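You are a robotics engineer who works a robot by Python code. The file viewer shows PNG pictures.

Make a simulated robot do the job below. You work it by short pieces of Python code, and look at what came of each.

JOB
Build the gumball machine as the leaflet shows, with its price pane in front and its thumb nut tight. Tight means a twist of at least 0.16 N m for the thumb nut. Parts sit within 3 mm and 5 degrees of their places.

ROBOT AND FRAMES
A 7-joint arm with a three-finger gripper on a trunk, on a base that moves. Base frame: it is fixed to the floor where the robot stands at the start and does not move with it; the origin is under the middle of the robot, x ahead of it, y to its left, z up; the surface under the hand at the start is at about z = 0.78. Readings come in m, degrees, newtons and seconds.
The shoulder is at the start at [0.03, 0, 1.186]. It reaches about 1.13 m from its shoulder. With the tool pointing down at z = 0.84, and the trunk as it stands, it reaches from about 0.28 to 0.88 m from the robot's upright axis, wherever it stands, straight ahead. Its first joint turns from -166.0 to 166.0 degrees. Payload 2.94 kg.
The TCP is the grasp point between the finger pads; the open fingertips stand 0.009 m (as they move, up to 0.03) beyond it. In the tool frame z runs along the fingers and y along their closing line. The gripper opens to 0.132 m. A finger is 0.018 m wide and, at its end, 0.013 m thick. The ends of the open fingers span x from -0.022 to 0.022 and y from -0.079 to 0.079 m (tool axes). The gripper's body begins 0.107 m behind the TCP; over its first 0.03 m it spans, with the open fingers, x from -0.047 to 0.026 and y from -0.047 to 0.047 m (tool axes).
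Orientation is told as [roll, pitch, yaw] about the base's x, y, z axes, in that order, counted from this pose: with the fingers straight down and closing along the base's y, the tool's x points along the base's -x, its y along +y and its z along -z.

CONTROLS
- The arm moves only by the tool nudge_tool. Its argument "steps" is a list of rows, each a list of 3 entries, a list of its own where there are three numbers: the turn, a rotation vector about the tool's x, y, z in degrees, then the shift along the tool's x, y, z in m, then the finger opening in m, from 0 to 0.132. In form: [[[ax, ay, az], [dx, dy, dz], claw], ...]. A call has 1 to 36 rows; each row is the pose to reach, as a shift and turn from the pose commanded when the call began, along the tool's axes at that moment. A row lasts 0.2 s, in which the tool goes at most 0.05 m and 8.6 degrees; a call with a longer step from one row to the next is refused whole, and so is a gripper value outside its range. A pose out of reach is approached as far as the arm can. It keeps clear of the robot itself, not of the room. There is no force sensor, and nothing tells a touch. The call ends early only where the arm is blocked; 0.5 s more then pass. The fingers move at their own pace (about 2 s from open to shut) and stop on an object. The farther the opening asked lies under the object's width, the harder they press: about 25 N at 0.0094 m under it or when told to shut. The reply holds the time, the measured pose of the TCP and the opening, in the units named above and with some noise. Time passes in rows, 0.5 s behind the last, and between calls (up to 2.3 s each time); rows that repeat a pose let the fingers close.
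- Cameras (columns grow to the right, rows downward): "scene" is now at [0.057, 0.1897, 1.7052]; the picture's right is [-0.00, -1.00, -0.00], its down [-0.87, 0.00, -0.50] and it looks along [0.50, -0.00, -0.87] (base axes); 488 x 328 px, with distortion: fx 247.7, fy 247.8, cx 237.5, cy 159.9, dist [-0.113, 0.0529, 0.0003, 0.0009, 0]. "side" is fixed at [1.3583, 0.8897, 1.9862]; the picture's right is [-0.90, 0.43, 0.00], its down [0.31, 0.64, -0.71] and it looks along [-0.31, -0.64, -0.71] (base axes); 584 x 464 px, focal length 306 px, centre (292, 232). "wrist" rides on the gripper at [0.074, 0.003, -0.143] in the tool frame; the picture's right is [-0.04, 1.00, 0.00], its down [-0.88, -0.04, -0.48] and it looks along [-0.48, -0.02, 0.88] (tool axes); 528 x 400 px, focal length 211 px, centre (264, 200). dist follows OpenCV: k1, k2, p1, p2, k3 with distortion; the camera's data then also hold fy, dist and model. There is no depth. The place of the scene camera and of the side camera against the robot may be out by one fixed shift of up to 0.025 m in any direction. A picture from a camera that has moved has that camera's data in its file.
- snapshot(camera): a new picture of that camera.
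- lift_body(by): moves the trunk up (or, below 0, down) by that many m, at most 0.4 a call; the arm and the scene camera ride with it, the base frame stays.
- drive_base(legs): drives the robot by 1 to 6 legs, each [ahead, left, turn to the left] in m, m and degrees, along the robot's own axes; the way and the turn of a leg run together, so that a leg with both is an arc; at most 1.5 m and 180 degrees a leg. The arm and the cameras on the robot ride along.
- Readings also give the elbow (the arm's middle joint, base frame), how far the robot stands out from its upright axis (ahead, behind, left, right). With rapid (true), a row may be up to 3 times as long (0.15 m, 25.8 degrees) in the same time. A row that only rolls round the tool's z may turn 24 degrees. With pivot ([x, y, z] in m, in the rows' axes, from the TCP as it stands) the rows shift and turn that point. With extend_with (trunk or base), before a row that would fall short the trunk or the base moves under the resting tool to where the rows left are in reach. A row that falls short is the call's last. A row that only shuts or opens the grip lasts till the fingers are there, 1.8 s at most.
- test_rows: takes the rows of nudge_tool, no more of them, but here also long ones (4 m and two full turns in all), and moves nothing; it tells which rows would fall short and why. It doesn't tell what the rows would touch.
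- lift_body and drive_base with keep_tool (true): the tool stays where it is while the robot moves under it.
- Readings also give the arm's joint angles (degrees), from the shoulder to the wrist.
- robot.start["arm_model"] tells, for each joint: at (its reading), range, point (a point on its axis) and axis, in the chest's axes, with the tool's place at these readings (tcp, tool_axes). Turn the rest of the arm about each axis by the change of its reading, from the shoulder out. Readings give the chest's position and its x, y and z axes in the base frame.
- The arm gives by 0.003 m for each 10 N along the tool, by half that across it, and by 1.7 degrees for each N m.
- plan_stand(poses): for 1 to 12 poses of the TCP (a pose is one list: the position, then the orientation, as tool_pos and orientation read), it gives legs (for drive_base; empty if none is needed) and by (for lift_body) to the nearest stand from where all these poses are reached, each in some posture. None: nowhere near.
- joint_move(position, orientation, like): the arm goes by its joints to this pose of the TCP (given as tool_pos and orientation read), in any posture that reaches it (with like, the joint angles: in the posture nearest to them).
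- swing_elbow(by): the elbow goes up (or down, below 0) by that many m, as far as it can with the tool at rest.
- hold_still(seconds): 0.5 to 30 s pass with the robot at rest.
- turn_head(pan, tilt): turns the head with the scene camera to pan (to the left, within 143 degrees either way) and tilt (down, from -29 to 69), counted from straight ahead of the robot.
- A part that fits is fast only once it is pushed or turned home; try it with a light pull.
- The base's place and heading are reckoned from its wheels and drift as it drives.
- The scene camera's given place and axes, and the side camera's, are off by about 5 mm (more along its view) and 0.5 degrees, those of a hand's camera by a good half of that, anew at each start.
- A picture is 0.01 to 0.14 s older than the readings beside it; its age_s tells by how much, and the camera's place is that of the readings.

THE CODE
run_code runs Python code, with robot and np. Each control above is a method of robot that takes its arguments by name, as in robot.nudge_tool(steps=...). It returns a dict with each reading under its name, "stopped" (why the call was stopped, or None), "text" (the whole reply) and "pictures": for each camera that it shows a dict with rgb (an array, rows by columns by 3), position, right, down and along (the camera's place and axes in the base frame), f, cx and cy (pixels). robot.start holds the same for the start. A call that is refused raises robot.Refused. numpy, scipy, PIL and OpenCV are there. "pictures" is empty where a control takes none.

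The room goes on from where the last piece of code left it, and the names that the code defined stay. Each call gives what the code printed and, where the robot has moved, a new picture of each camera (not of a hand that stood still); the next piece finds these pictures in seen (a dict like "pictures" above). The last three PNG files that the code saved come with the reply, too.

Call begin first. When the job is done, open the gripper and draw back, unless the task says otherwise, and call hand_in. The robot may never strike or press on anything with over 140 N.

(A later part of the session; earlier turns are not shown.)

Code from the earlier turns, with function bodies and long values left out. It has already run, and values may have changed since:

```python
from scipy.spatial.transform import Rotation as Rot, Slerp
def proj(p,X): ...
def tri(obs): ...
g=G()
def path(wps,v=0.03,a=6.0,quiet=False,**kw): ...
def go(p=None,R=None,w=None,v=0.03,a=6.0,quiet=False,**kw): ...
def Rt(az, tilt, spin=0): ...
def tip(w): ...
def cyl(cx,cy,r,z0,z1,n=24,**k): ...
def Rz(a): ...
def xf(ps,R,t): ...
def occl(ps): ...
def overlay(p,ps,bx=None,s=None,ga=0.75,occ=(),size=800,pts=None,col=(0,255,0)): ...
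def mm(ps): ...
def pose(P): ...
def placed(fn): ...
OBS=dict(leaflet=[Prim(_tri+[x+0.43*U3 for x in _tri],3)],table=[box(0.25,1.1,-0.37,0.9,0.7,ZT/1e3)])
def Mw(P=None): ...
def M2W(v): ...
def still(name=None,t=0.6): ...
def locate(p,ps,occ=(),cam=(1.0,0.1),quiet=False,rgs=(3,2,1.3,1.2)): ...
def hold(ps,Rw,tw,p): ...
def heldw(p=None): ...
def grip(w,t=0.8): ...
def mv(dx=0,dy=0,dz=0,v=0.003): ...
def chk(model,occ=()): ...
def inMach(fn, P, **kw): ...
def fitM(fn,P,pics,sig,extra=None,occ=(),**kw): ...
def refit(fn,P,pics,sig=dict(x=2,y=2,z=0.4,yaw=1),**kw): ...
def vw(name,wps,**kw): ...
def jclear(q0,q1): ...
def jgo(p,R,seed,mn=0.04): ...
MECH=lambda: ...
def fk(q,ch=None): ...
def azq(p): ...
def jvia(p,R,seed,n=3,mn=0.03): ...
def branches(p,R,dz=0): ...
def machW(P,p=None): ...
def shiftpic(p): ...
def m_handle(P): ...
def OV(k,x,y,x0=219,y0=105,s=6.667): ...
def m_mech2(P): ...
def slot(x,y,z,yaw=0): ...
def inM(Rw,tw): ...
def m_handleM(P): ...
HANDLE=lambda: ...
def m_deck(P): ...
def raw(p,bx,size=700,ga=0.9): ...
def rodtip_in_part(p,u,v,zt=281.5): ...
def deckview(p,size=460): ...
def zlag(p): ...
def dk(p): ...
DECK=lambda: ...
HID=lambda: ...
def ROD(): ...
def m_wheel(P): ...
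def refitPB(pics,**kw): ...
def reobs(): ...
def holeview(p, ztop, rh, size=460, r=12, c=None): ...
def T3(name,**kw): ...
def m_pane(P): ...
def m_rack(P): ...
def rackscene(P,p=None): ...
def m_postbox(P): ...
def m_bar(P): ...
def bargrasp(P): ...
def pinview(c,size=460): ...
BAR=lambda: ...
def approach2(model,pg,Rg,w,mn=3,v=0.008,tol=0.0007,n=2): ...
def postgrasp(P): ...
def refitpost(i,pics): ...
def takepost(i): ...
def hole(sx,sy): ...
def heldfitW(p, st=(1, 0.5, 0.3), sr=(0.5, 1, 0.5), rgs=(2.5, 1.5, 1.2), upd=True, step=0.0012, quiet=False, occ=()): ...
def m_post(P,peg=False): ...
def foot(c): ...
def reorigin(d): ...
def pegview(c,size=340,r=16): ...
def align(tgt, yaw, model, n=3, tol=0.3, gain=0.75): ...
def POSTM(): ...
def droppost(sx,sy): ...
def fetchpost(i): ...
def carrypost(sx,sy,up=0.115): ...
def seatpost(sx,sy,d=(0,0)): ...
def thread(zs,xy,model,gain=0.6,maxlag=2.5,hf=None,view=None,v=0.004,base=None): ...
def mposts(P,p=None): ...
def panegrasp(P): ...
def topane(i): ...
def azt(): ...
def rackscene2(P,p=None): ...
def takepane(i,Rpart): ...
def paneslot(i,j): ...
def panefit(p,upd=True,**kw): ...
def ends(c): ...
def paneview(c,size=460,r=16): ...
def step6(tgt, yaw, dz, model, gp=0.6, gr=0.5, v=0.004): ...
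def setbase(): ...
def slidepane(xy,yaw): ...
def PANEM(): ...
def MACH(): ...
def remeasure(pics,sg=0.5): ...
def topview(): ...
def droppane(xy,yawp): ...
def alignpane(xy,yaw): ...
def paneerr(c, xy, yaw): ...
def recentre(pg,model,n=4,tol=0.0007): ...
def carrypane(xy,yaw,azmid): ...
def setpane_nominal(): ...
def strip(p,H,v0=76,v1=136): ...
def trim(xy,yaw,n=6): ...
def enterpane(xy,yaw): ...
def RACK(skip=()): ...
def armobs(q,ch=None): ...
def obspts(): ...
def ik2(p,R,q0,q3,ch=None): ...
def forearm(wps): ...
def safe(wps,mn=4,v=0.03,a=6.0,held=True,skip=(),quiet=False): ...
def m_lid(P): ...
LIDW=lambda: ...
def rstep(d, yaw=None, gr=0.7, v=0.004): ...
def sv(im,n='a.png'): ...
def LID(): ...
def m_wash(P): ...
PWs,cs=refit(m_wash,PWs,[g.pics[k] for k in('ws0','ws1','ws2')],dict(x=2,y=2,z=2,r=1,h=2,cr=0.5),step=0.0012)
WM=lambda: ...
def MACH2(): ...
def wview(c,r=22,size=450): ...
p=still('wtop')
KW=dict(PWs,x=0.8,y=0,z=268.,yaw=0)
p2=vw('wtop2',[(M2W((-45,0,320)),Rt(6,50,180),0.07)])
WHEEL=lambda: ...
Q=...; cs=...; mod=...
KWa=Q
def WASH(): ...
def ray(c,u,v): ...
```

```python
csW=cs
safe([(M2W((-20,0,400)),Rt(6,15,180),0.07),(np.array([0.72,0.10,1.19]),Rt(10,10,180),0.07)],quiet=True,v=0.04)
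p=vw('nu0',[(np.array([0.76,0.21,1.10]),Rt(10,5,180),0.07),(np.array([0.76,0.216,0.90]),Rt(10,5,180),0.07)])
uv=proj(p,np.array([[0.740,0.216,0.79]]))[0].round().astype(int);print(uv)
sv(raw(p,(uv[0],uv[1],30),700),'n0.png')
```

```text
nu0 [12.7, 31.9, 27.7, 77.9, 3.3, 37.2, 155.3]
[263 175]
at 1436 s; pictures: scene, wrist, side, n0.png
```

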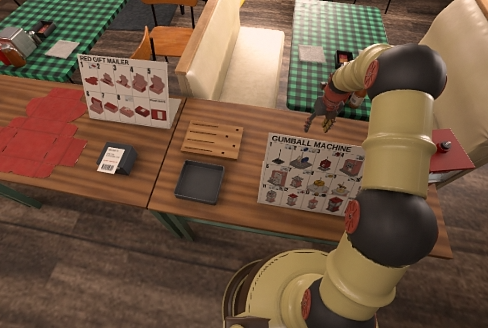

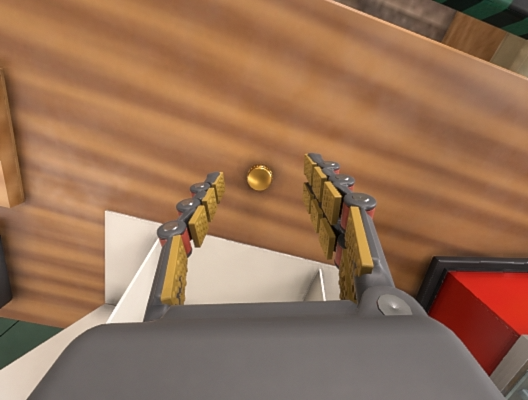

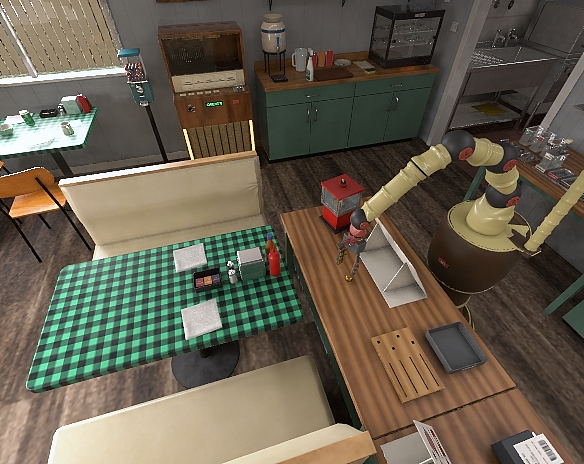

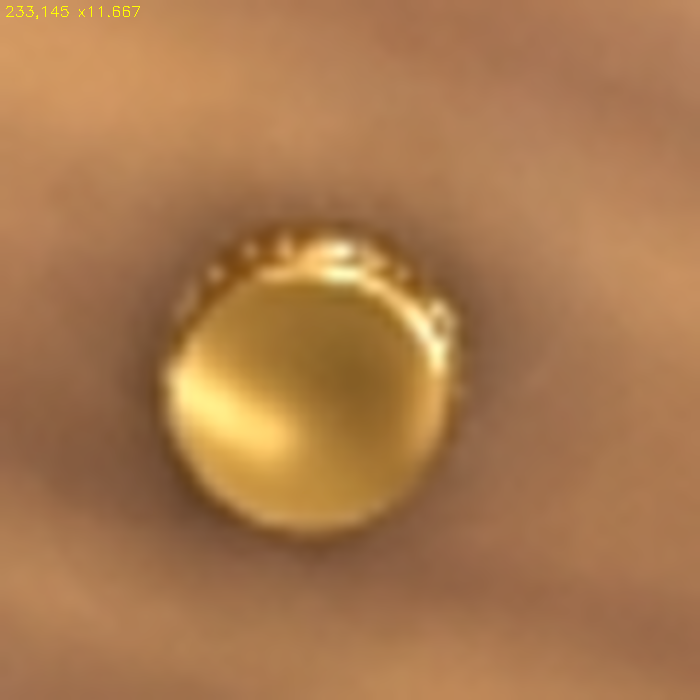

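```python
def ray(c,u,v):
    o=np.array(c['position']);r_,d_,a_=[np.array(c[k]) for k in('right','down','along')]
    x,y=(u-c['cx'])/c['f'],(v-c['cy'])/c['f']
    for i in range(12):
        d=a_+r_*x+d_*y;e=np.array([u,v])-proj(c,(o+d)[None])[0];x+=e[0]/c['f'];y+=e[1]/c['f']
    d=a_+r_*x+d_*y;return o,d/np.linalg.norm(d)
X,e=tri([(csW[0],265.4,170.2),(csW[1],266.1,168.6)]);print('tip',Mw()[0].T@(X-Mw()[1])*1000,e)
p1=vw('nu1',[(np.array([0.795,0.222,0.845]),Rt(10,-8,180),0.07)])
p2=vw('nu2',[(np.array([0.745,0.218,0.855]),Rt(10,10,180),0.07)])
def m_nut(P): return [cyl(0,0,P['r'],-P['h'],0,24)]
PN=dict(x=741.,y=218.,z=798.,yaw=0.,r=14.5,h=17.)
ims=[]
for k in ('nu0','nu1','nu2'):
    q=g.pics[k];uv=proj(q,np.array([[0.741,0.218,0.79]]))[0].round().astype(int);ims.append(overlay(q,placed(m_nut)(PN),(uv[0],uv[1],28),size=600))
sv(np.hstack(ims),'n1.png')
```

```text
tip [  0.2616   0.1029 282.6535] [[0.1, -0.0], [-0.1, 0.0]]
nu1 [9.9, 49.9, 20.6, 61.1, -3.3, 55.3, 162.6]
nu2 [13.4, 31.1, 32.4, 81.1, 8.6, 26.0, 149.6]
at 1439 s; pictures: scene, wrist, side, n1.png
```

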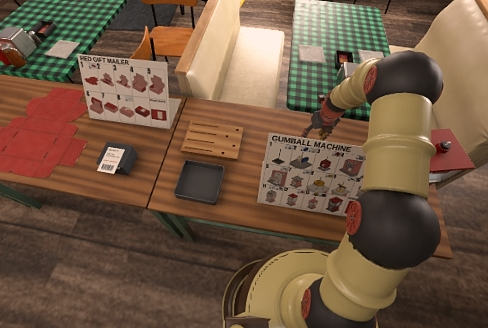

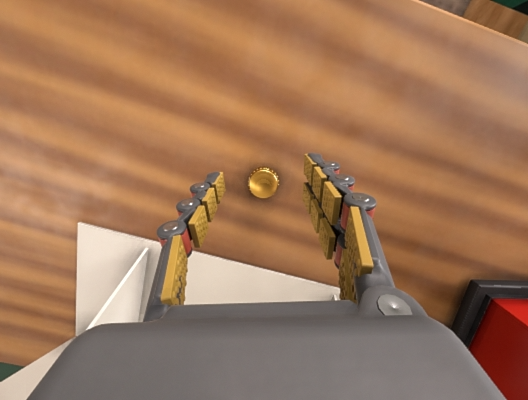

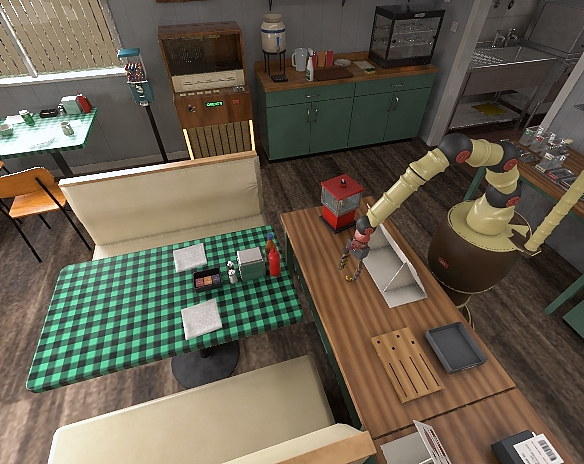

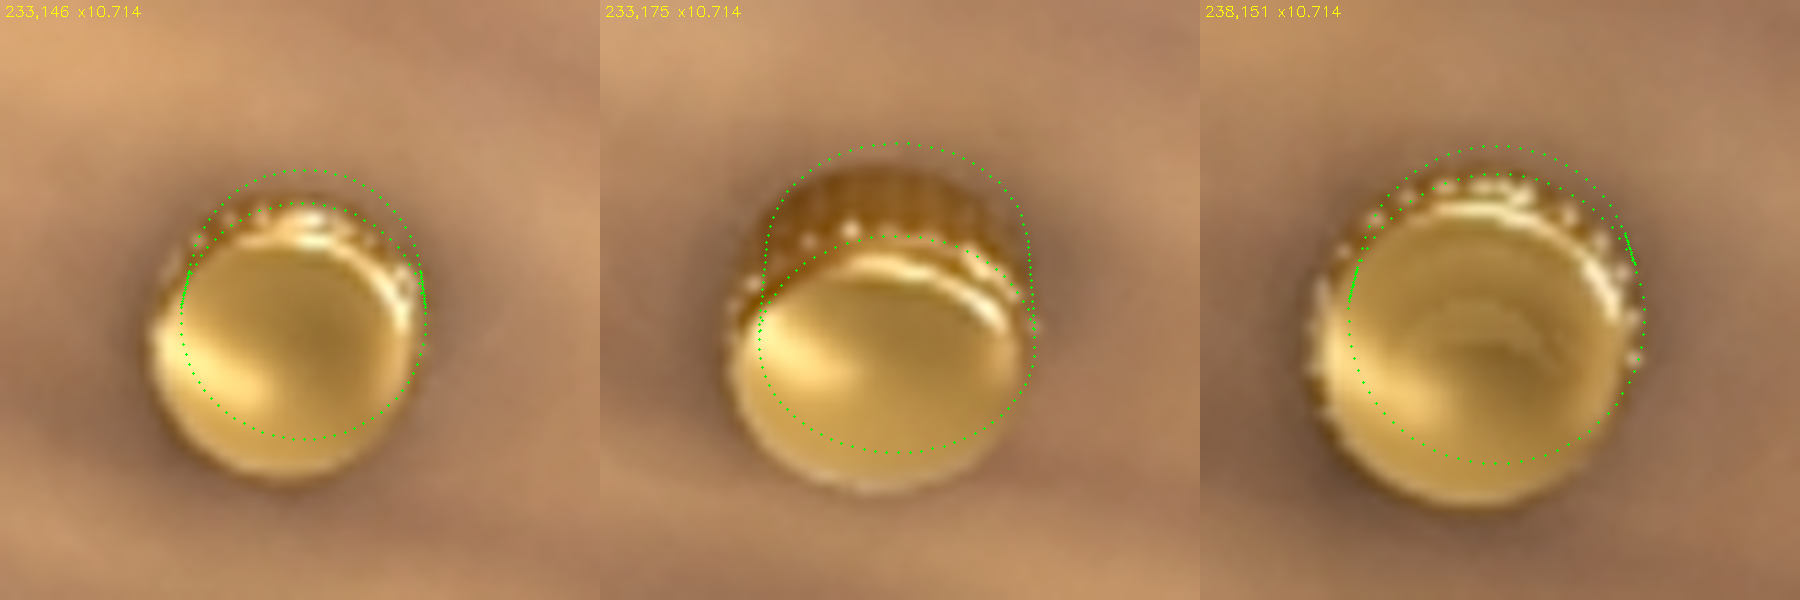

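```python
def m_nut(P): return [cyl(0,0,P['r'],0,P['h'],24),cyl(0,0,P['r2'],P['h'],P['h2'],24,skip='b')]
PN=dict(x=738.,y=219.5,z=781.3,yaw=0.,r=16.,h=15.,r2=14.6,h2=19.)
PN,cs=refit(m_nut,PN,[g.pics[k] for k in('nu0','nu1','nu2')],dict(x=2,y=2,z=0.5,r=1,h=2,r2=1,h2=2),step=0.0012,rgs=(2.5,1.5,1.2))
sv(np.hstack([overlay(q,placed(m_nut)(PN),tuple(proj(q,np.array([[0.738,0.2195,0.79]]))[0].round().astype(int))+(24,),size=600) for q in cs]),'n2.png')
```

```text
fit n=357 med=0.23 x=737.89(0.50) y=219.70(0.40) z=781.22(0.48) r=14.61(0.20) h=15.00(2.00) r2=15.02(0.09) h2=19.54(0.56)
at 1439 s; pictures: n2.png
```

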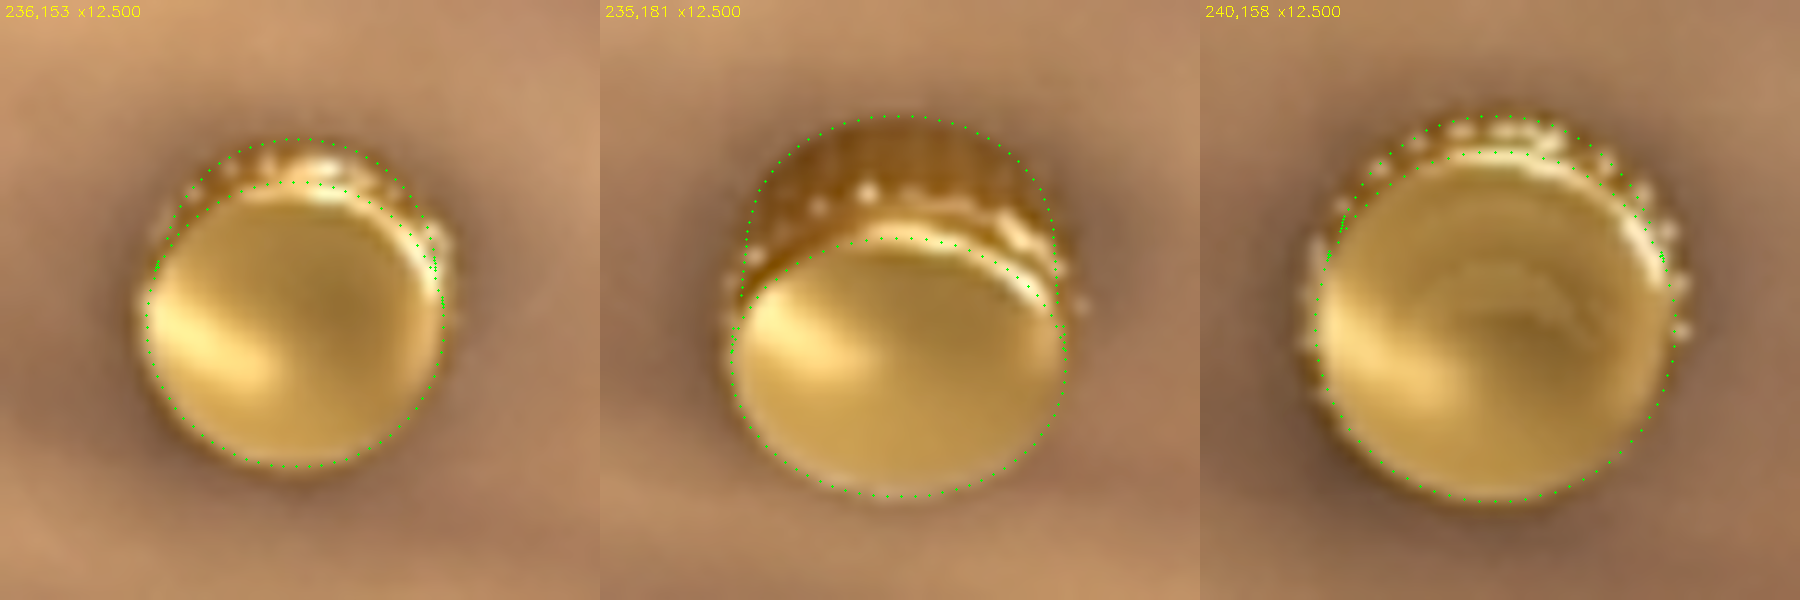

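```python
def m_nut(P): return [cyl(0,0,P['r'],0,P['h'],24)]
PN=dict(x=PN['x'],y=PN['y'],z=781.3,yaw=0.,r=15.05,h=19.6)
NM=lambda: placed(m_nut)(PN)
Rg=Rt(20,0,180);w=0.050
pg=np.array([PN['x'],PN['y'],784.8])*1e-3-Rg[:,2]*tip(0.030)
safe([(pg+[0,0,0.035],Rg,w)],quiet=True)
c=approach2(NM,pg+[0,0,0.02],Rg,w,mn=3)
go(g.pc+[0,0,-0.016],quiet=True,v=0.008)
p=still();c=locate(p,NM(),quiet=True,cam=(0.9,0.12));e=c['tp']-pg;print((e*1000).round(1),((p['tp']-pg)*1000).round(1))
go(g.pc-np.array([0.6*e[0],0.6*e[1],0.8*e[2]]),quiet=True,v=0.004)
p=still();c=locate(p,NM(),quiet=True,cam=(0.9,0.12));e=c['tp']-pg;print((e*1000).round(1),((p['tp']-pg)*1000).round(1),(c['tR'].T@e*1000).round(1),Rot.from_matrix(p['tR']@Rg.T).as_rotvec(degrees=True).round(2))
sv(overlay(c,NM(),(264,185,50),size=700),'n3.png')
```

```text
grasp err [0.3 1.7 2.2] reading [0.3 2.5 2.1] [-0.13 -0.59  0.14]
 grasp err [0.4 0.4 0.7] reading [-0.1  0.3  0.6] [-0.05 -0.63  0.11]
[-0.1  0.2  4. ] [-0.1 -0.3  3.9]
[ 0.  -0.1  2.7] [0.4 0.7 2.4] [-0.   0.1 -2.7] [-0.06 -0.57  0.13]
at 1447 s; pictures: scene, wrist, side, n3.png
```

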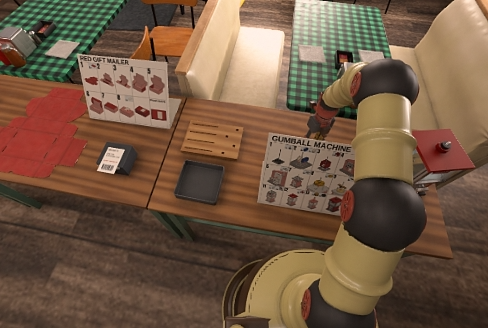

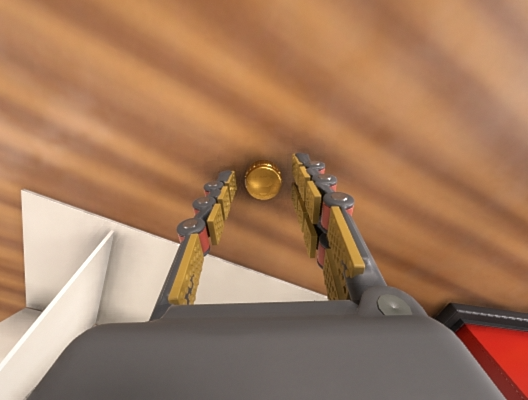

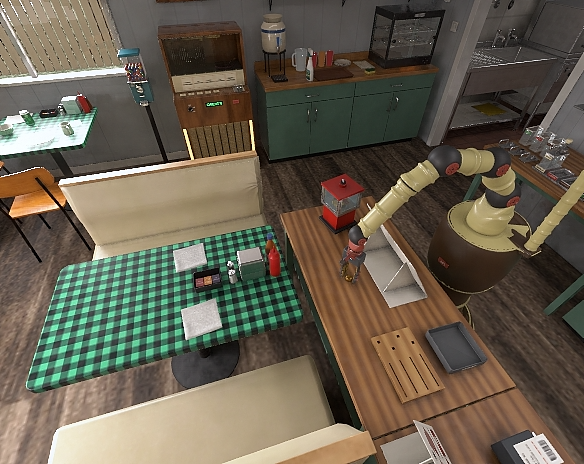

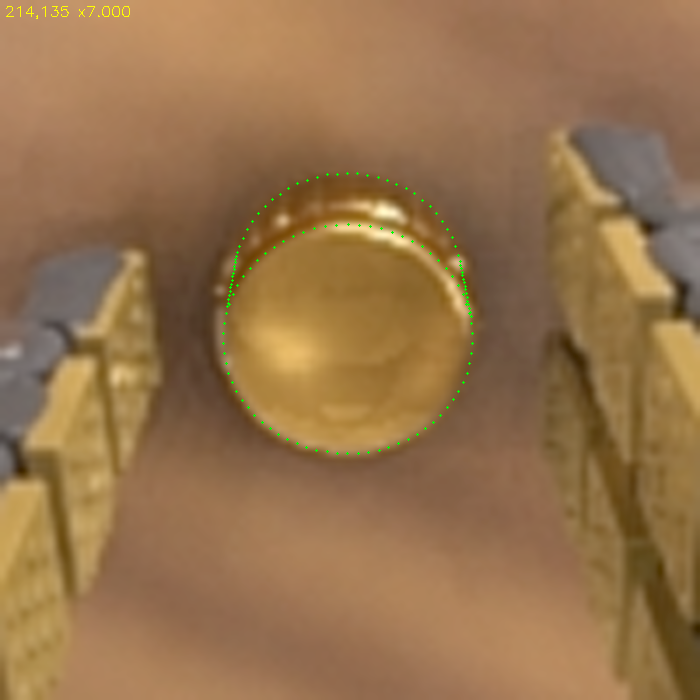

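```python
def straighten(p,Rd,gain=0.9,pt=0.025):
    rv=Rot.from_matrix(Rd@p['tR'].T).as_rotvec();Q=Rot.from_rotvec(gain*rv).as_matrix()
    c0=g.pc+g.Rc[:,2]*pt;return c0-(Q@g.Rc)[:,2]*pt,Q@g.Rc
pp,RR=straighten(p,Rg)
go(pp+[0,0,-0.0018],RR,quiet=True,v=0.004)
for i in range(3):
    p=still();c=locate(p,NM(),quiet=True,cam=(0.9,0.12));e=c['tp']-pg;print((e*1000).round(1),((p['tp']-pg)*1000).round(1),(c['tR'].T@e*1000).round(1),Rot.from_matrix(p['tR']@Rg.T).as_rotvec(degrees=True).round(2))
    if np.abs(e[:2]).max()<0.0006: break
    go(g.pc-np.array([0.6*e[0],0.6*e[1],0.3*e[2]]),quiet=True,v=0.004)
assert np.abs(e[:2]).max()<0.001 and e[2]>-0.002
grip(0.036,0.8);grip(0.018,1.0)
p=still();c=locate(p,NM(),quiet=True,cam=(0.9,0.12));print(((c['tp']-pg)*1000).round(1),((p['tp']-pg)*1000).round(1),Rot.from_matrix(p['tR']@Rg.T).as_rotvec(degrees=True).round(2))
hold(mm(m_nut(PN)),*pose(PN),dict(c,width=p['width']))
a=overlay(c,NM(),(264,185,40),size=600)
go(g.pc+[0,0,0.025],quiet=True,v=0.015)
p=still();print(p['width'],g.held['t'])
Rw,tw=heldw(p)
b=overlay(p,xf(g.held['ps'],Rw,tw),(264,185,40),size=600)
sv(np.hstack([a,b]),'n4.png')
```

```text
[ 0.1 -1.5 -0.3] [ 0.1 -1.5 -0.3] [-0.5  1.4  0.3] [-0.05  0.05  0.12]
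[ 0.2 -0.6  0.4] [0.4 0.3 0.2] [-0.   0.6 -0.4] [-0.04  0.09  0.08]
width 0.0357
width 0.0312
[-0.9 -0.1 -0.3] [-0.6 -0.8 -0.2] [0.   0.2  0.07]
0.0312 [0.001  0.0003 0.033 ]
at 1455 s; pictures: scene, wrist, side, n4.png
```

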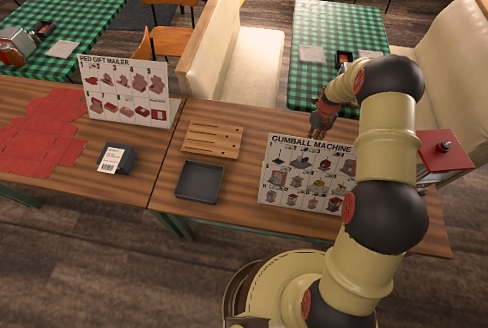

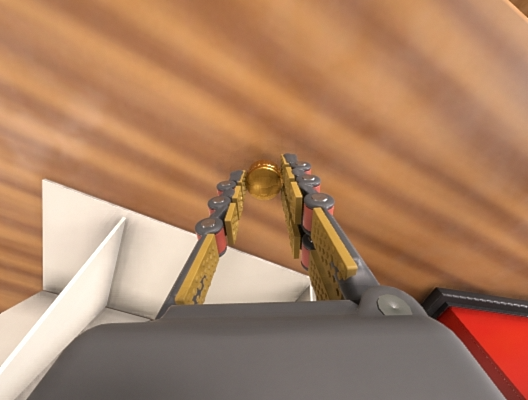

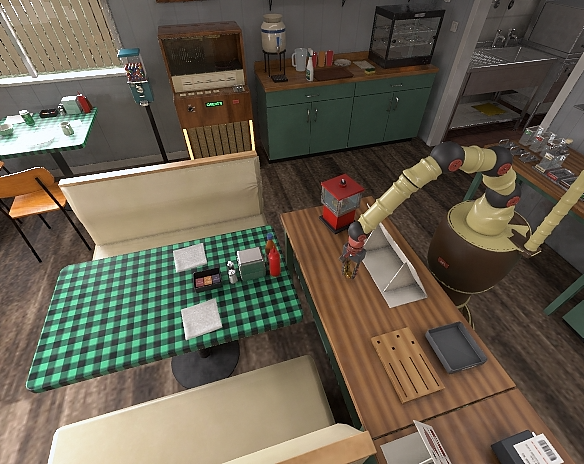

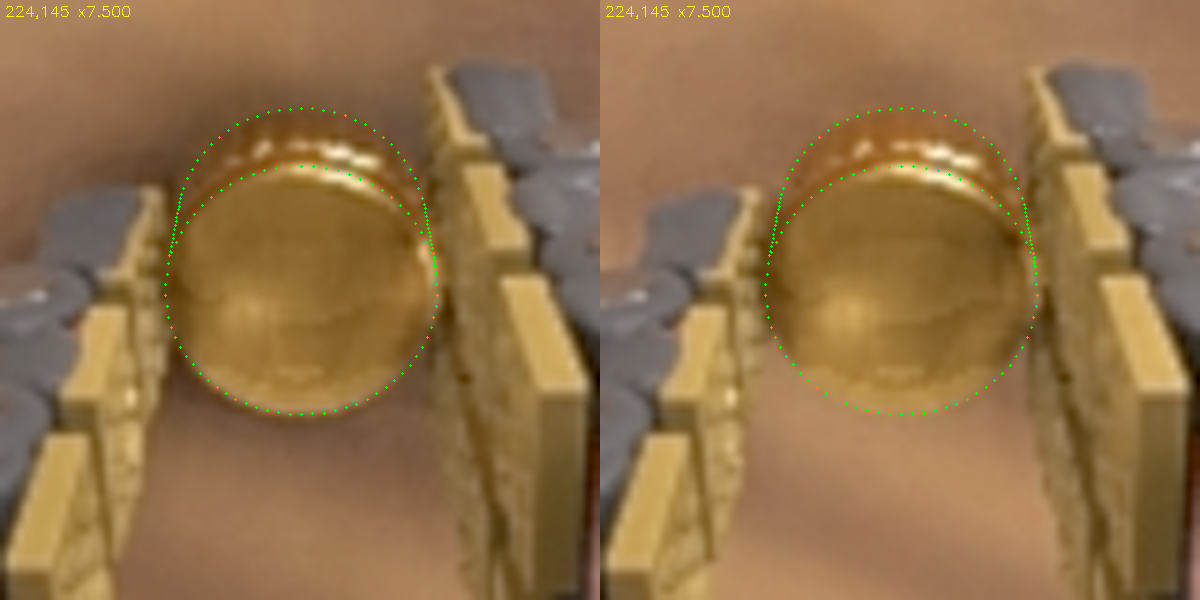

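```python
def MACH3(): return MACH()+LID()+WASH()
def nutpose(x,y,z,az):
    R=Rt(az,0,180);return M2W((x,y,z))-R@g.held['t'],R
ph,Rh=nutpose(0.3,0.1,305,20)
safe([(np.array([0.75,0.22,0.95]),g.Rc,None),(np.array([0.75,0.20,1.19]),g.Rc,None),(ph+[0,0,0.05],Rh,None)],quiet=True,v=0.035)
safe([(ph,Rh,None)],quiet=True,v=0.012)
g.Rpart=np.eye(3)
rec=[]
for az in (20,85,150,215,280):
    if az!=20: safe([nutpose(0.3,0.1,305,az)+(None,)],quiet=True,a=8)
    p=still();c=locate(p,MACH3(),quiet=True);rec.append((az,p,c))
    print(az,p['q'],'loc',inM(*heldw(c))[0],'read',inM(*heldw(p))[0],'loc-read tool',(p['tR'].T@(heldw(c)[1]-heldw(p)[1])*1000).round(2),'rot',Rot.from_matrix(p['tR']@g.Rc.T).as_rotvec(degrees=True).round(2),Rot.from_matrix(c['tR']@g.Rc.T).as_rotvec(degrees=True).round(2))
sv(np.hstack([overlay(c,MACH3()+xf(g.held['ps'],*heldw(c)),(264,160,110),size=500) for _,_,c in rec[1:]]),'n5.png')
```

```text
20 [47.7, 26.1, 16.2, 69.4, 0.2, 67.5, 112.7] loc [  1.17   0.45 307.62] read [  0.21   0.46 305.94] loc-read tool [ 0.93  0.26 -1.67] rot [-0.25 -0.47  0.14] [-0.28 -0.46  0.16]
85 [47.6, 26.0, 16.3, 69.2, -0.1, 67.8, 47.8] loc [ -0.93   2.25 310.16] read [ -1.28   1.03 308.03] loc-read tool [ 1.26  0.13 -2.14] rot [-0.32 -0.16  0.2 ] [-0.26 -0.17  0.15]
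150 [47.7, 26.3, 16.4, 68.8, 0.4, 68.1, -17.0] loc [ -2.25   2.   309.84] read [ -1.7    0.93 307.59] loc-read tool [ 1.07  0.55 -2.25] rot [ 0.09 -0.21 -0.26] [ 0.12 -0.19 -0.26]
215 [47.6, 26.0, 16.7, 68.9, 0.3, 67.9, -82.2] loc [ -2.8    0.43 310.08] read [ -2.51   0.5  308.58] loc-read tool [ 0.29  0.08 -1.5 ] rot [-0.07 -0.23 -0.02] [-0.06 -0.29 -0.  ]
280 [47.7, 25.8, 16.9, 69.0, 0.3, 68.0, -147.1] loc [ -2.58  -0.56 309.45] read [ -2.96   1.11 307.47] loc-read tool [ 1.69 -0.27 -1.98] rot [ 0.04 -0.29 -0.08] [ 0.02 -0.31 -0.11]
at 1474 s; pictures: scene, wrist, side, n5.png
```

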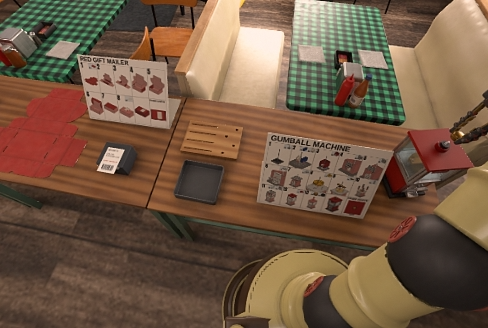

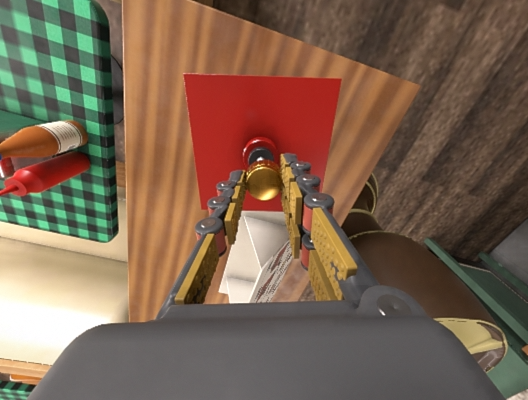

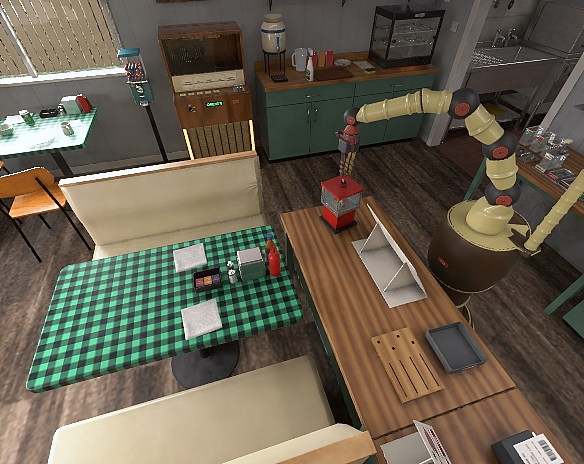

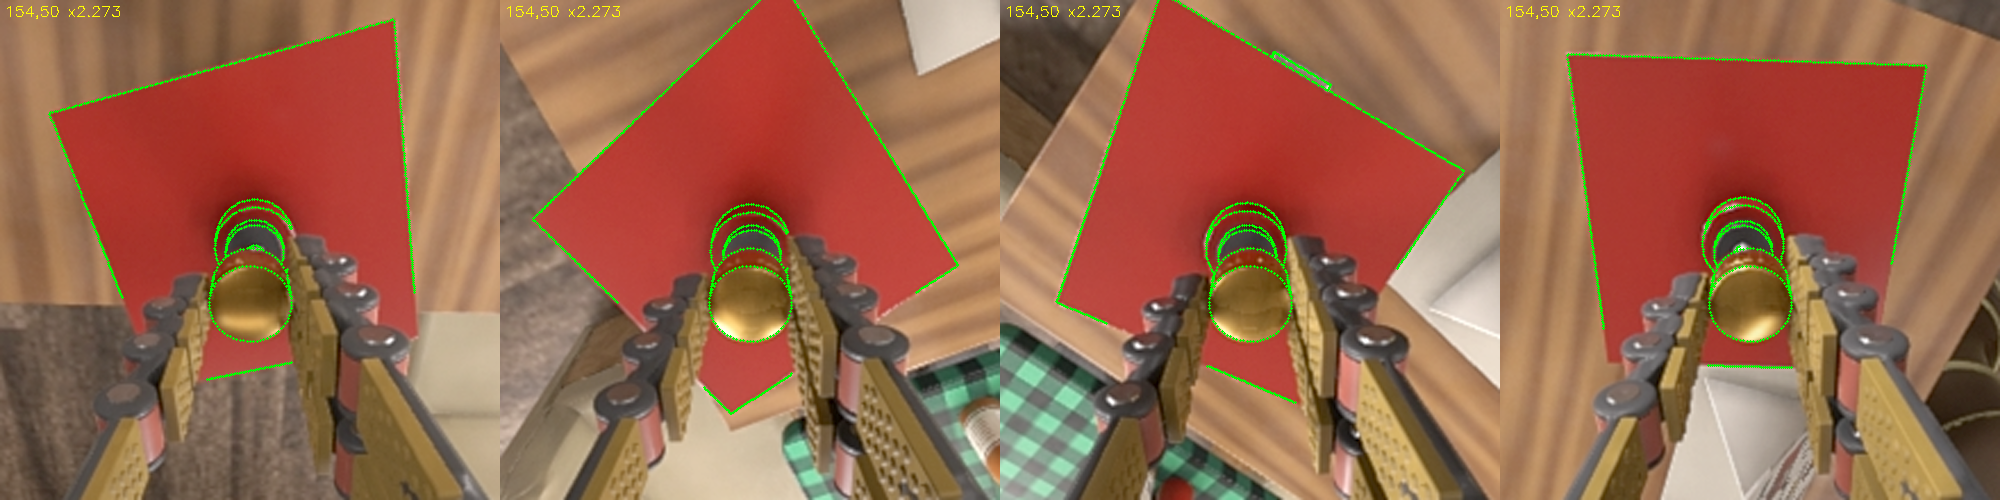

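```python
safe([nutpose(2.6,0.6,303,295)+(None,)],quiet=True,a=5,v=0.01)
p=still();pp,RR=straighten(p,Rt(295,0,180),pt=0.033);go(pp,RR,quiet=True,v=0.004)
c=chk(MACH3)
def nview(c,r=30,size=400):
    Rw,tw=heldw(c);uv=proj(c,tw[None])[0].round().astype(int)
    return overlay(c,MACH3()+xf(g.held['ps'],Rw,tw),(264,172,r),size=size)
ims=thread([-10,-6,-3,-2],(0.4,0.1),MACH3,view=nview,maxlag=3,v=0.006)
print(g.last['joint angles'])
sv(np.hstack(ims),'n6.png')
```

```text
part [  0.83  -1.06 306.91] [ -0.01  -0.26 -91.02] | cmd [  2.6   0.6 303. ] [ -0.52  -0.15 -90.83] | reading [ -0.1    0.96 305.46] w 0.0312
part [ -0.04   1.18 296.96] [  0.    -0.31 -91.  ] moved -10.0 of -10.0 lag 0.0 | cmd [  2.34   1.3  293.  ] | read [ -0.63   2.   294.48] 0.0312
part [  0.77   0.21 291.67] [ -0.05  -0.24 -91.02] moved -5.3 of -6.0 lag 0.8 | cmd [  2.61   0.65 287.  ] | read [  1.03   0.97 289.33] 0.0312
part [  0.4    0.7  287.71] [ -0.03  -0.3  -91.01] moved -4.0 of -3.0 lag -0.2 | cmd [  2.38   0.58 284.  ] | read [  0.29   2.4  285.72] 0.0312
part [  0.61  -0.69 285.81] [ -0.    -0.24 -91.  ] moved -1.9 of -2.0 lag -0.1 | cmd [  2.38   0.22 282.  ] | read [  0.09   0.32 284.48] 0.0312
[47.4, 26.6, 17.9, 69.4, 0.0, 65.8, -161.7]
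at 1482 s; pictures: scene, wrist, side, n6.png
```

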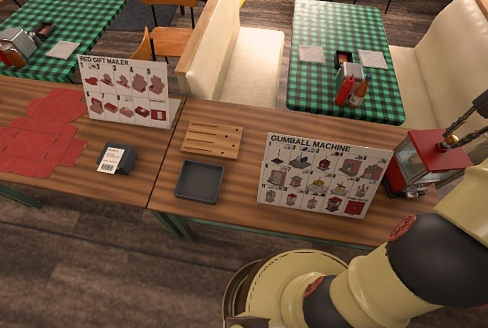

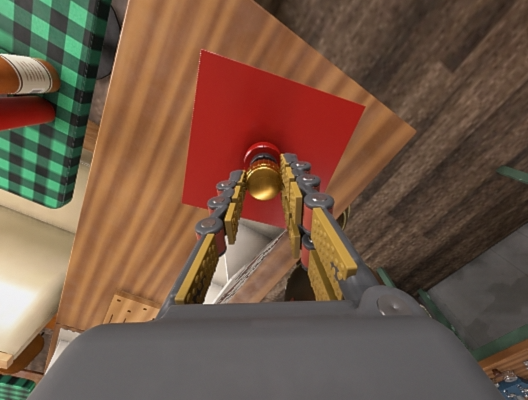

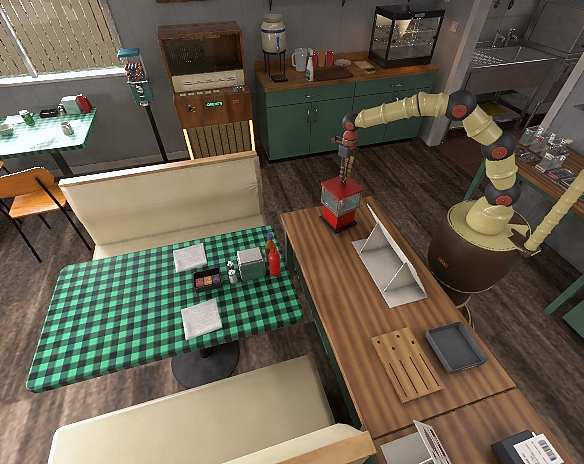

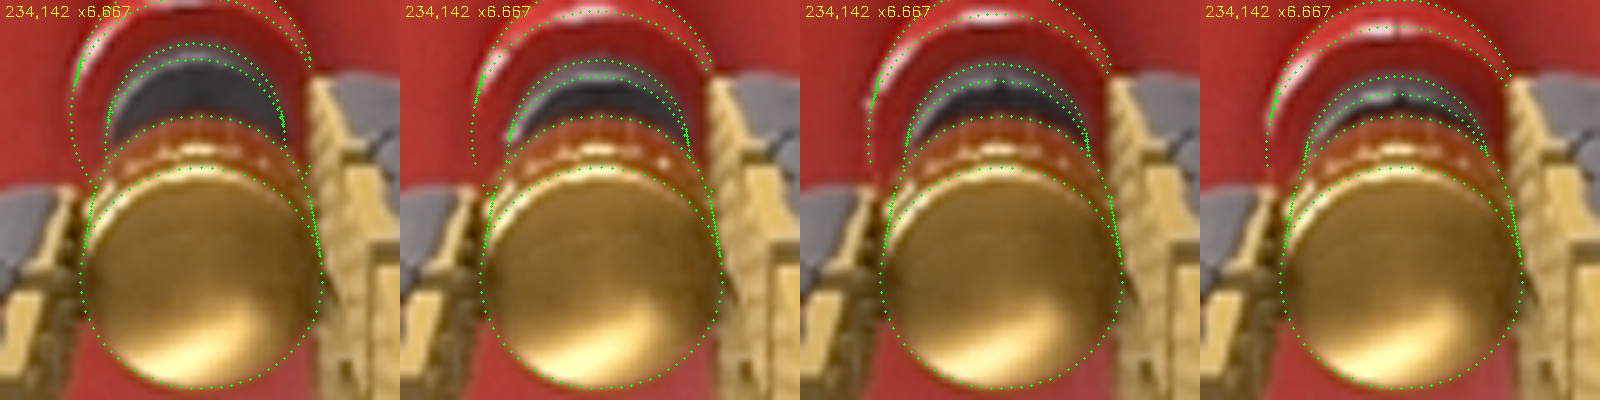

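```python
ims=thread([-1.5]*7,(0.4,0.1),MACH3,view=lambda c:nview(c,size=260),gain=0.35,maxlag=1.6,v=0.003,base=3.9)
print(g.last['joint angles'])
sv(np.hstack(ims),'n7.png')
```

```text
part [  0.91   0.06 284.55] [  0.01  -0.26 -91.01] moved -1.3 of -1.5 lag 0.2 | cmd [  2.31   0.5  280.5 ] | read [  0.03   1.65 282.95] 0.0312
part [  0.38  -0.36 283.1 ] [  0.01  -0.26 -91.  ] moved -1.4 of -1.5 lag 0.2 | cmd [  2.13   0.51 279.  ] | read [  0.11   1.59 282.22] 0.0312
part [  0.42  -0.36 283.13] [ -0.05  -0.27 -91.  ] moved 0.0 of -1.5 lag 1.7 | cmd [  2.14   0.67 277.5 ] | read [  0.17   1.48 282.19] 0.0312
lag
[47.4, 26.8, 18.0, 69.4, 0.0, 65.6, -161.7]
at 1485 s; pictures: scene, wrist, side, n7.png
```

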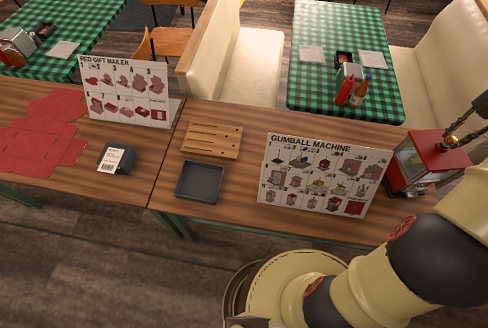

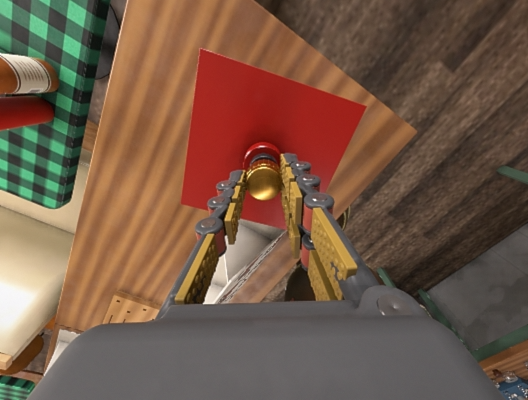

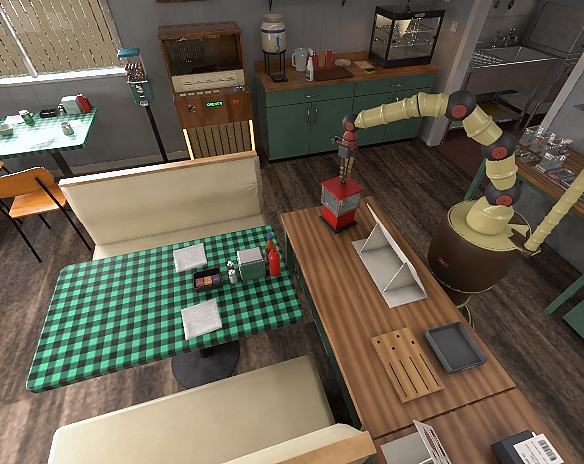

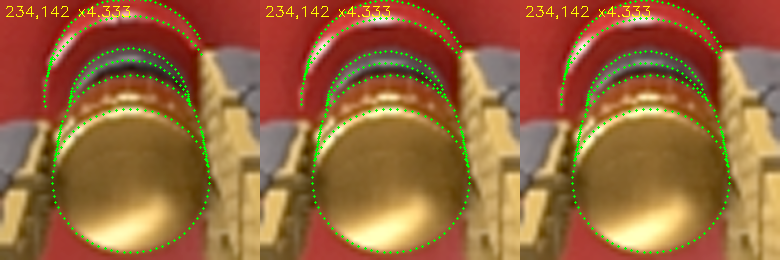

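```python
TP=np.array([0.0015,0.0003,0.033])
def twist(deg,dz=0,dxy=(0,0),a=6,tp=None):
    # clockwise from above by deg about the nut's axis
    tp=TP if tp is None else tp
    c0=g.pc+g.Rc@tp;n=max(1,int(np.ceil(abs(deg)/(2*a))));wps=[]
    for k in range(1,n+1):
        f=k/n;R=Rz(-deg*f)@g.Rc;wps.append((c0+Mw()[0]@np.array([dxy[0],dxy[1],dz])*1e-3*f-R@tp,R,None))
    return path(wps,v=0.01,a=a,quiet=True)
def yawlag(p): return Rot.from_matrix(p['tR']@g.Rc.T).as_rotvec(degrees=True)
def nst(loc=True,tag=''):
    p=still();g.p=p
    rd=Mw()[0].T@(p['tp']+p['tR']@TP-Mw()[1])*1000;cm=Mw()[0].T@(g.pc+g.Rc@TP-Mw()[1])*1000
    s=''
    if loc:
        c=locate(p,MACH3(),quiet=True);g.c=c;s=(Mw()[0].T@(c['tp']+c['tR']@np.array([0.001,0.0003,0.033])-Mw()[1])*1000).round(2)
    print(tag,'q7',p['q'][6],'read',rd.round(2),'cmd',cm.round(2),'loc',s,'rotlag',yawlag(p).round(2),'w',p['width']);return p
print(Rz(90).round(2))
nst()
ims=[]
for i in range(3):
    twist(45);p=nst();ims.append(nview(g.c))
sv(np.hstack(ims),'n8.png')
```

```text
[[ 0. -1.  0.]
 [ 1.  0.  0.]
 [ 0.  0.  1.]]
 q7 -161.7 read [  0.28   0.95 282.23] cmd [  2.27   0.17 277.53] loc [  0.4   -0.42 283.14] rotlag [-0.03 -0.43 -0.14] w 0.0312
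 q7 -116.7 read [  0.68   0.7  281.45] cmd [  2.27   0.17 277.53] loc [  0.45   0.64 283.39] rotlag [-0.28 -0.3  -0.18] w 0.0312
 q7 -71.9 read [ -1.09   0.39 278.51] cmd [  2.27   0.17 277.53] loc [ -1.01  -0.2  280.64] rotlag [-0.58 -0.23 -0.09] w 0.0312
 q7 -27.4 read [ -0.12  -0.41 280.69] cmd [  2.27   0.17 277.53] loc [ -0.48   1.06 281.59] rotlag [-0.34 -0.06  0.24] w 0.0312
at 1493 s; pictures: scene, wrist, side, n8.png
```

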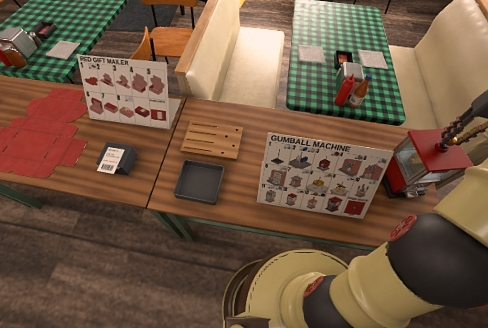

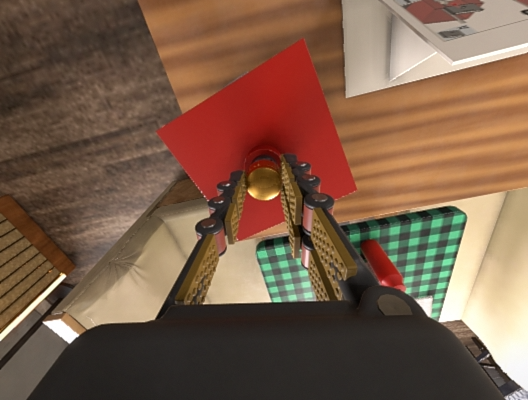

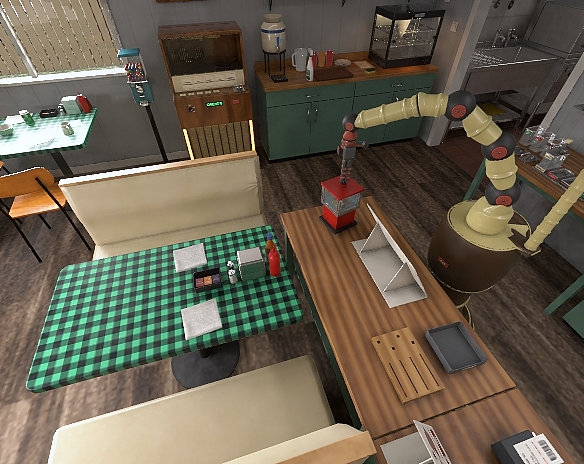

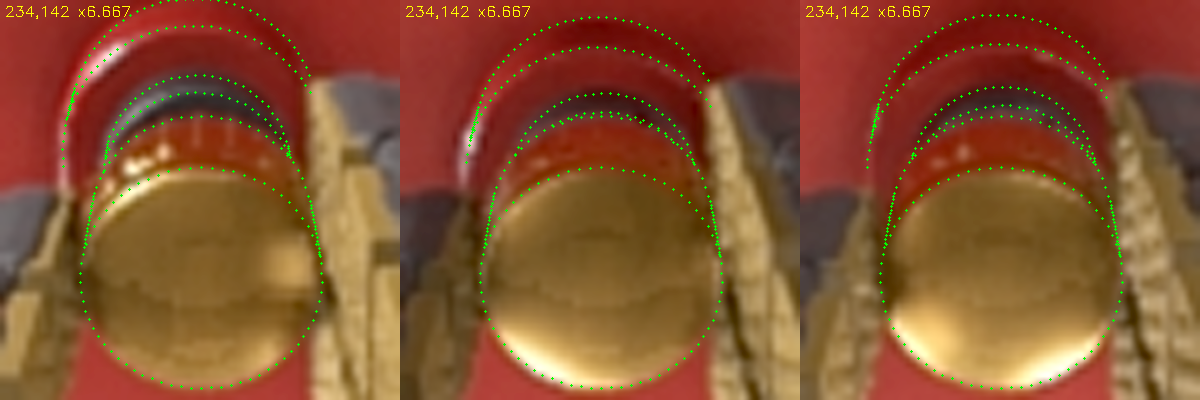

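```python
for i in range(6):
    mv(0,0,-1.5,v=0.003);p=nst()
    lag=(p['tp']-g.pc)[2]*1000
    if lag>4.6: break
sv(nview(g.c,size=600),'n9.png')
```

```text
q7 -27.3 read [ -0.99   0.4  278.45] cmd [  2.27   0.17 276.03] loc [ -0.51   1.12 280.49] rotlag [-0.49 -0.08  0.24] w 0.0312
 q7 -27.3 read [ -0.97   0.51 277.66] cmd [  2.27   0.17 274.53] loc [ -0.65   1.18 279.49] rotlag [-0.47 -0.09  0.18] w 0.0312
 q7 -27.3 read [ -0.11   0.53 274.45] cmd [  2.27   0.17 273.03] loc [ -0.8    0.59 276.53] rotlag [-0.38 -0.02  0.17] w 0.0312
 q7 -27.3 read [ -0.06   0.51 274.44] cmd [  2.27   0.17 271.53] loc [ -0.85   0.59 276.44] rotlag [-0.42 -0.09  0.17] w 0.0312
 q7 -27.2 read [ -0.12   0.48 274.42] cmd [  2.27   0.17 270.03] loc [ -0.76   0.6  276.51] rotlag [-0.45 -0.    0.16] w 0.0312
 q7 -27.3 read [ -0.07   0.52 274.4 ] cmd [  2.27   0.17 268.53] loc [ -0.82   0.56 276.52] rotlag [-0.48 -0.07  0.16] w 0.0312
at 1499 s; pictures: scene, wrist, side, n9.png
```

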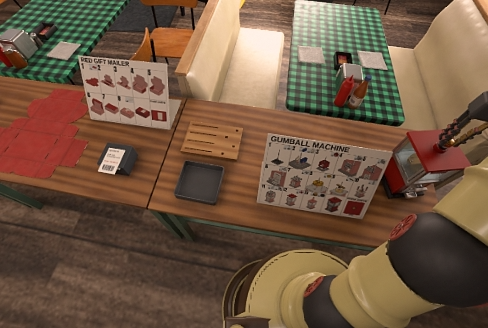

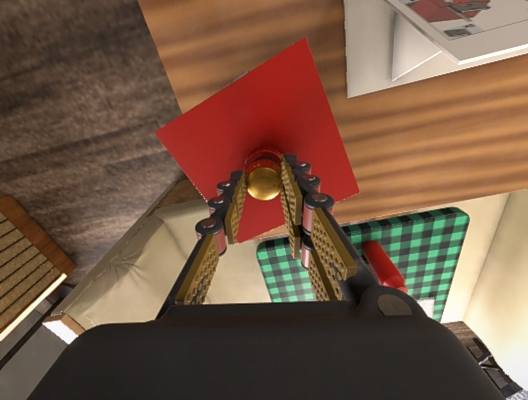

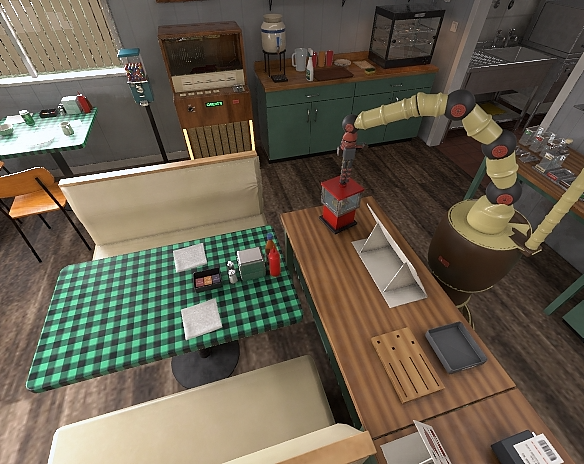

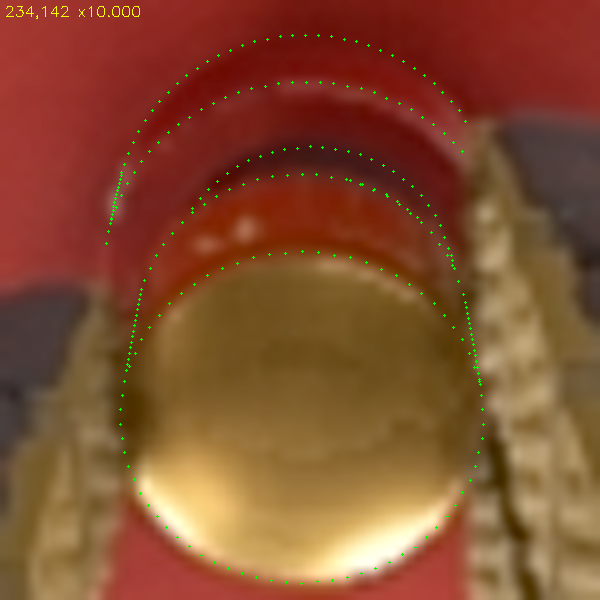

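```python
mv(-0.5,0,1.0,v=0.003)
for i in range(4):
    twist(46,dz=-0.2);p=nst()
sv(nview(g.c,size=600),'n10.png')
```

```text
q7 18.7 read [ -0.81   1.46 275.  ] cmd [  1.77   0.17 269.33] loc [  0.28   1.5  276.1 ] rotlag [-0.3  -0.18  0.04] w 0.0312
 q7 65.2 read [  0.98   0.12 273.89] cmd [  1.77   0.17 269.13] loc [  1.69   1.28 275.57] rotlag [-0.34 -0.13 -0.06] w 0.0312
 q7 111.0 read [  2.5   -0.98 274.17] cmd [  1.77   0.17 268.93] loc [  2.58   0.02 275.6 ] rotlag [-0.23 -0.46  0.05] w 0.0312
 q7 157.1 read [  1.94  -0.75 274.02] cmd [  1.77   0.17 268.73] loc [  2.2   -1.24 275.46] rotlag [-0.37 -0.75  0.19] w 0.0312
at 1510 s; pictures: scene, wrist, side, n10.png
```

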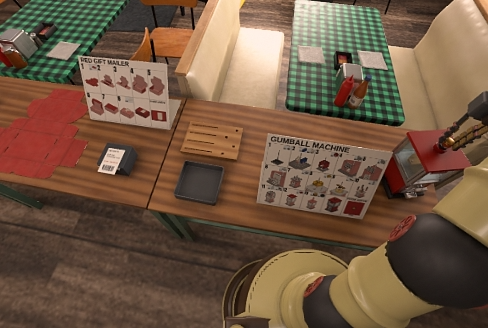

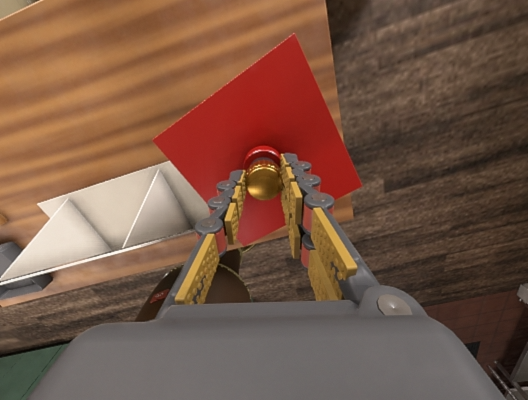

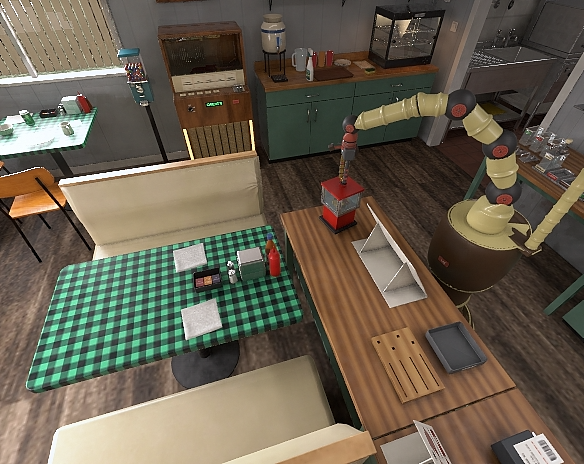

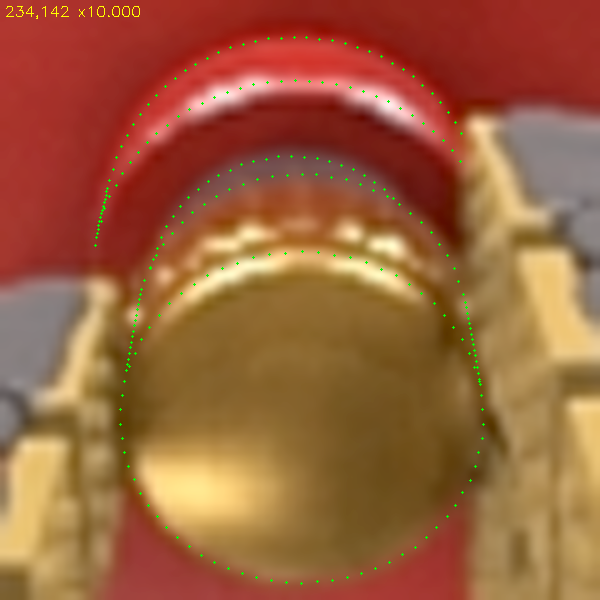

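```python
TP=np.array([0.0,0.0003,0.033])
nst()
for i in range(4):
    mv(0,0,1.6,v=0.003);p=nst()
```

```text
q7 157.1 read [  0.64  -0.04 274.  ] cmd [  0.47   0.92 268.74] loc [  2.18  -1.25 275.44] rotlag [-0.37 -0.75  0.18] w 0.0312
 q7 157.1 read [  0.62   0.02 273.99] cmd [  0.47   0.92 270.34] loc [  2.2   -1.26 275.45] rotlag [-0.39 -0.76  0.18] w 0.0312
 q7 157.0 read [  0.49   0.17 274.37] cmd [  0.47   0.92 271.94] loc [  2.16  -1.24 275.51] rotlag [-0.42 -0.83  0.2 ] w 0.0312
 q7 156.9 read [  0.48   0.11 274.4 ] cmd [  0.47   0.92 273.54] loc [  2.2   -1.21 275.52] rotlag [-0.41 -0.84  0.15] w 0.0312
 q7 157.0 read [  0.51   0.21 274.39] cmd [  0.47   0.92 275.14] loc [  2.21  -1.19 275.54] rotlag [-0.42 -0.85  0.15] w 0.0312
at 1515 s; pictures: scene, wrist, side
```

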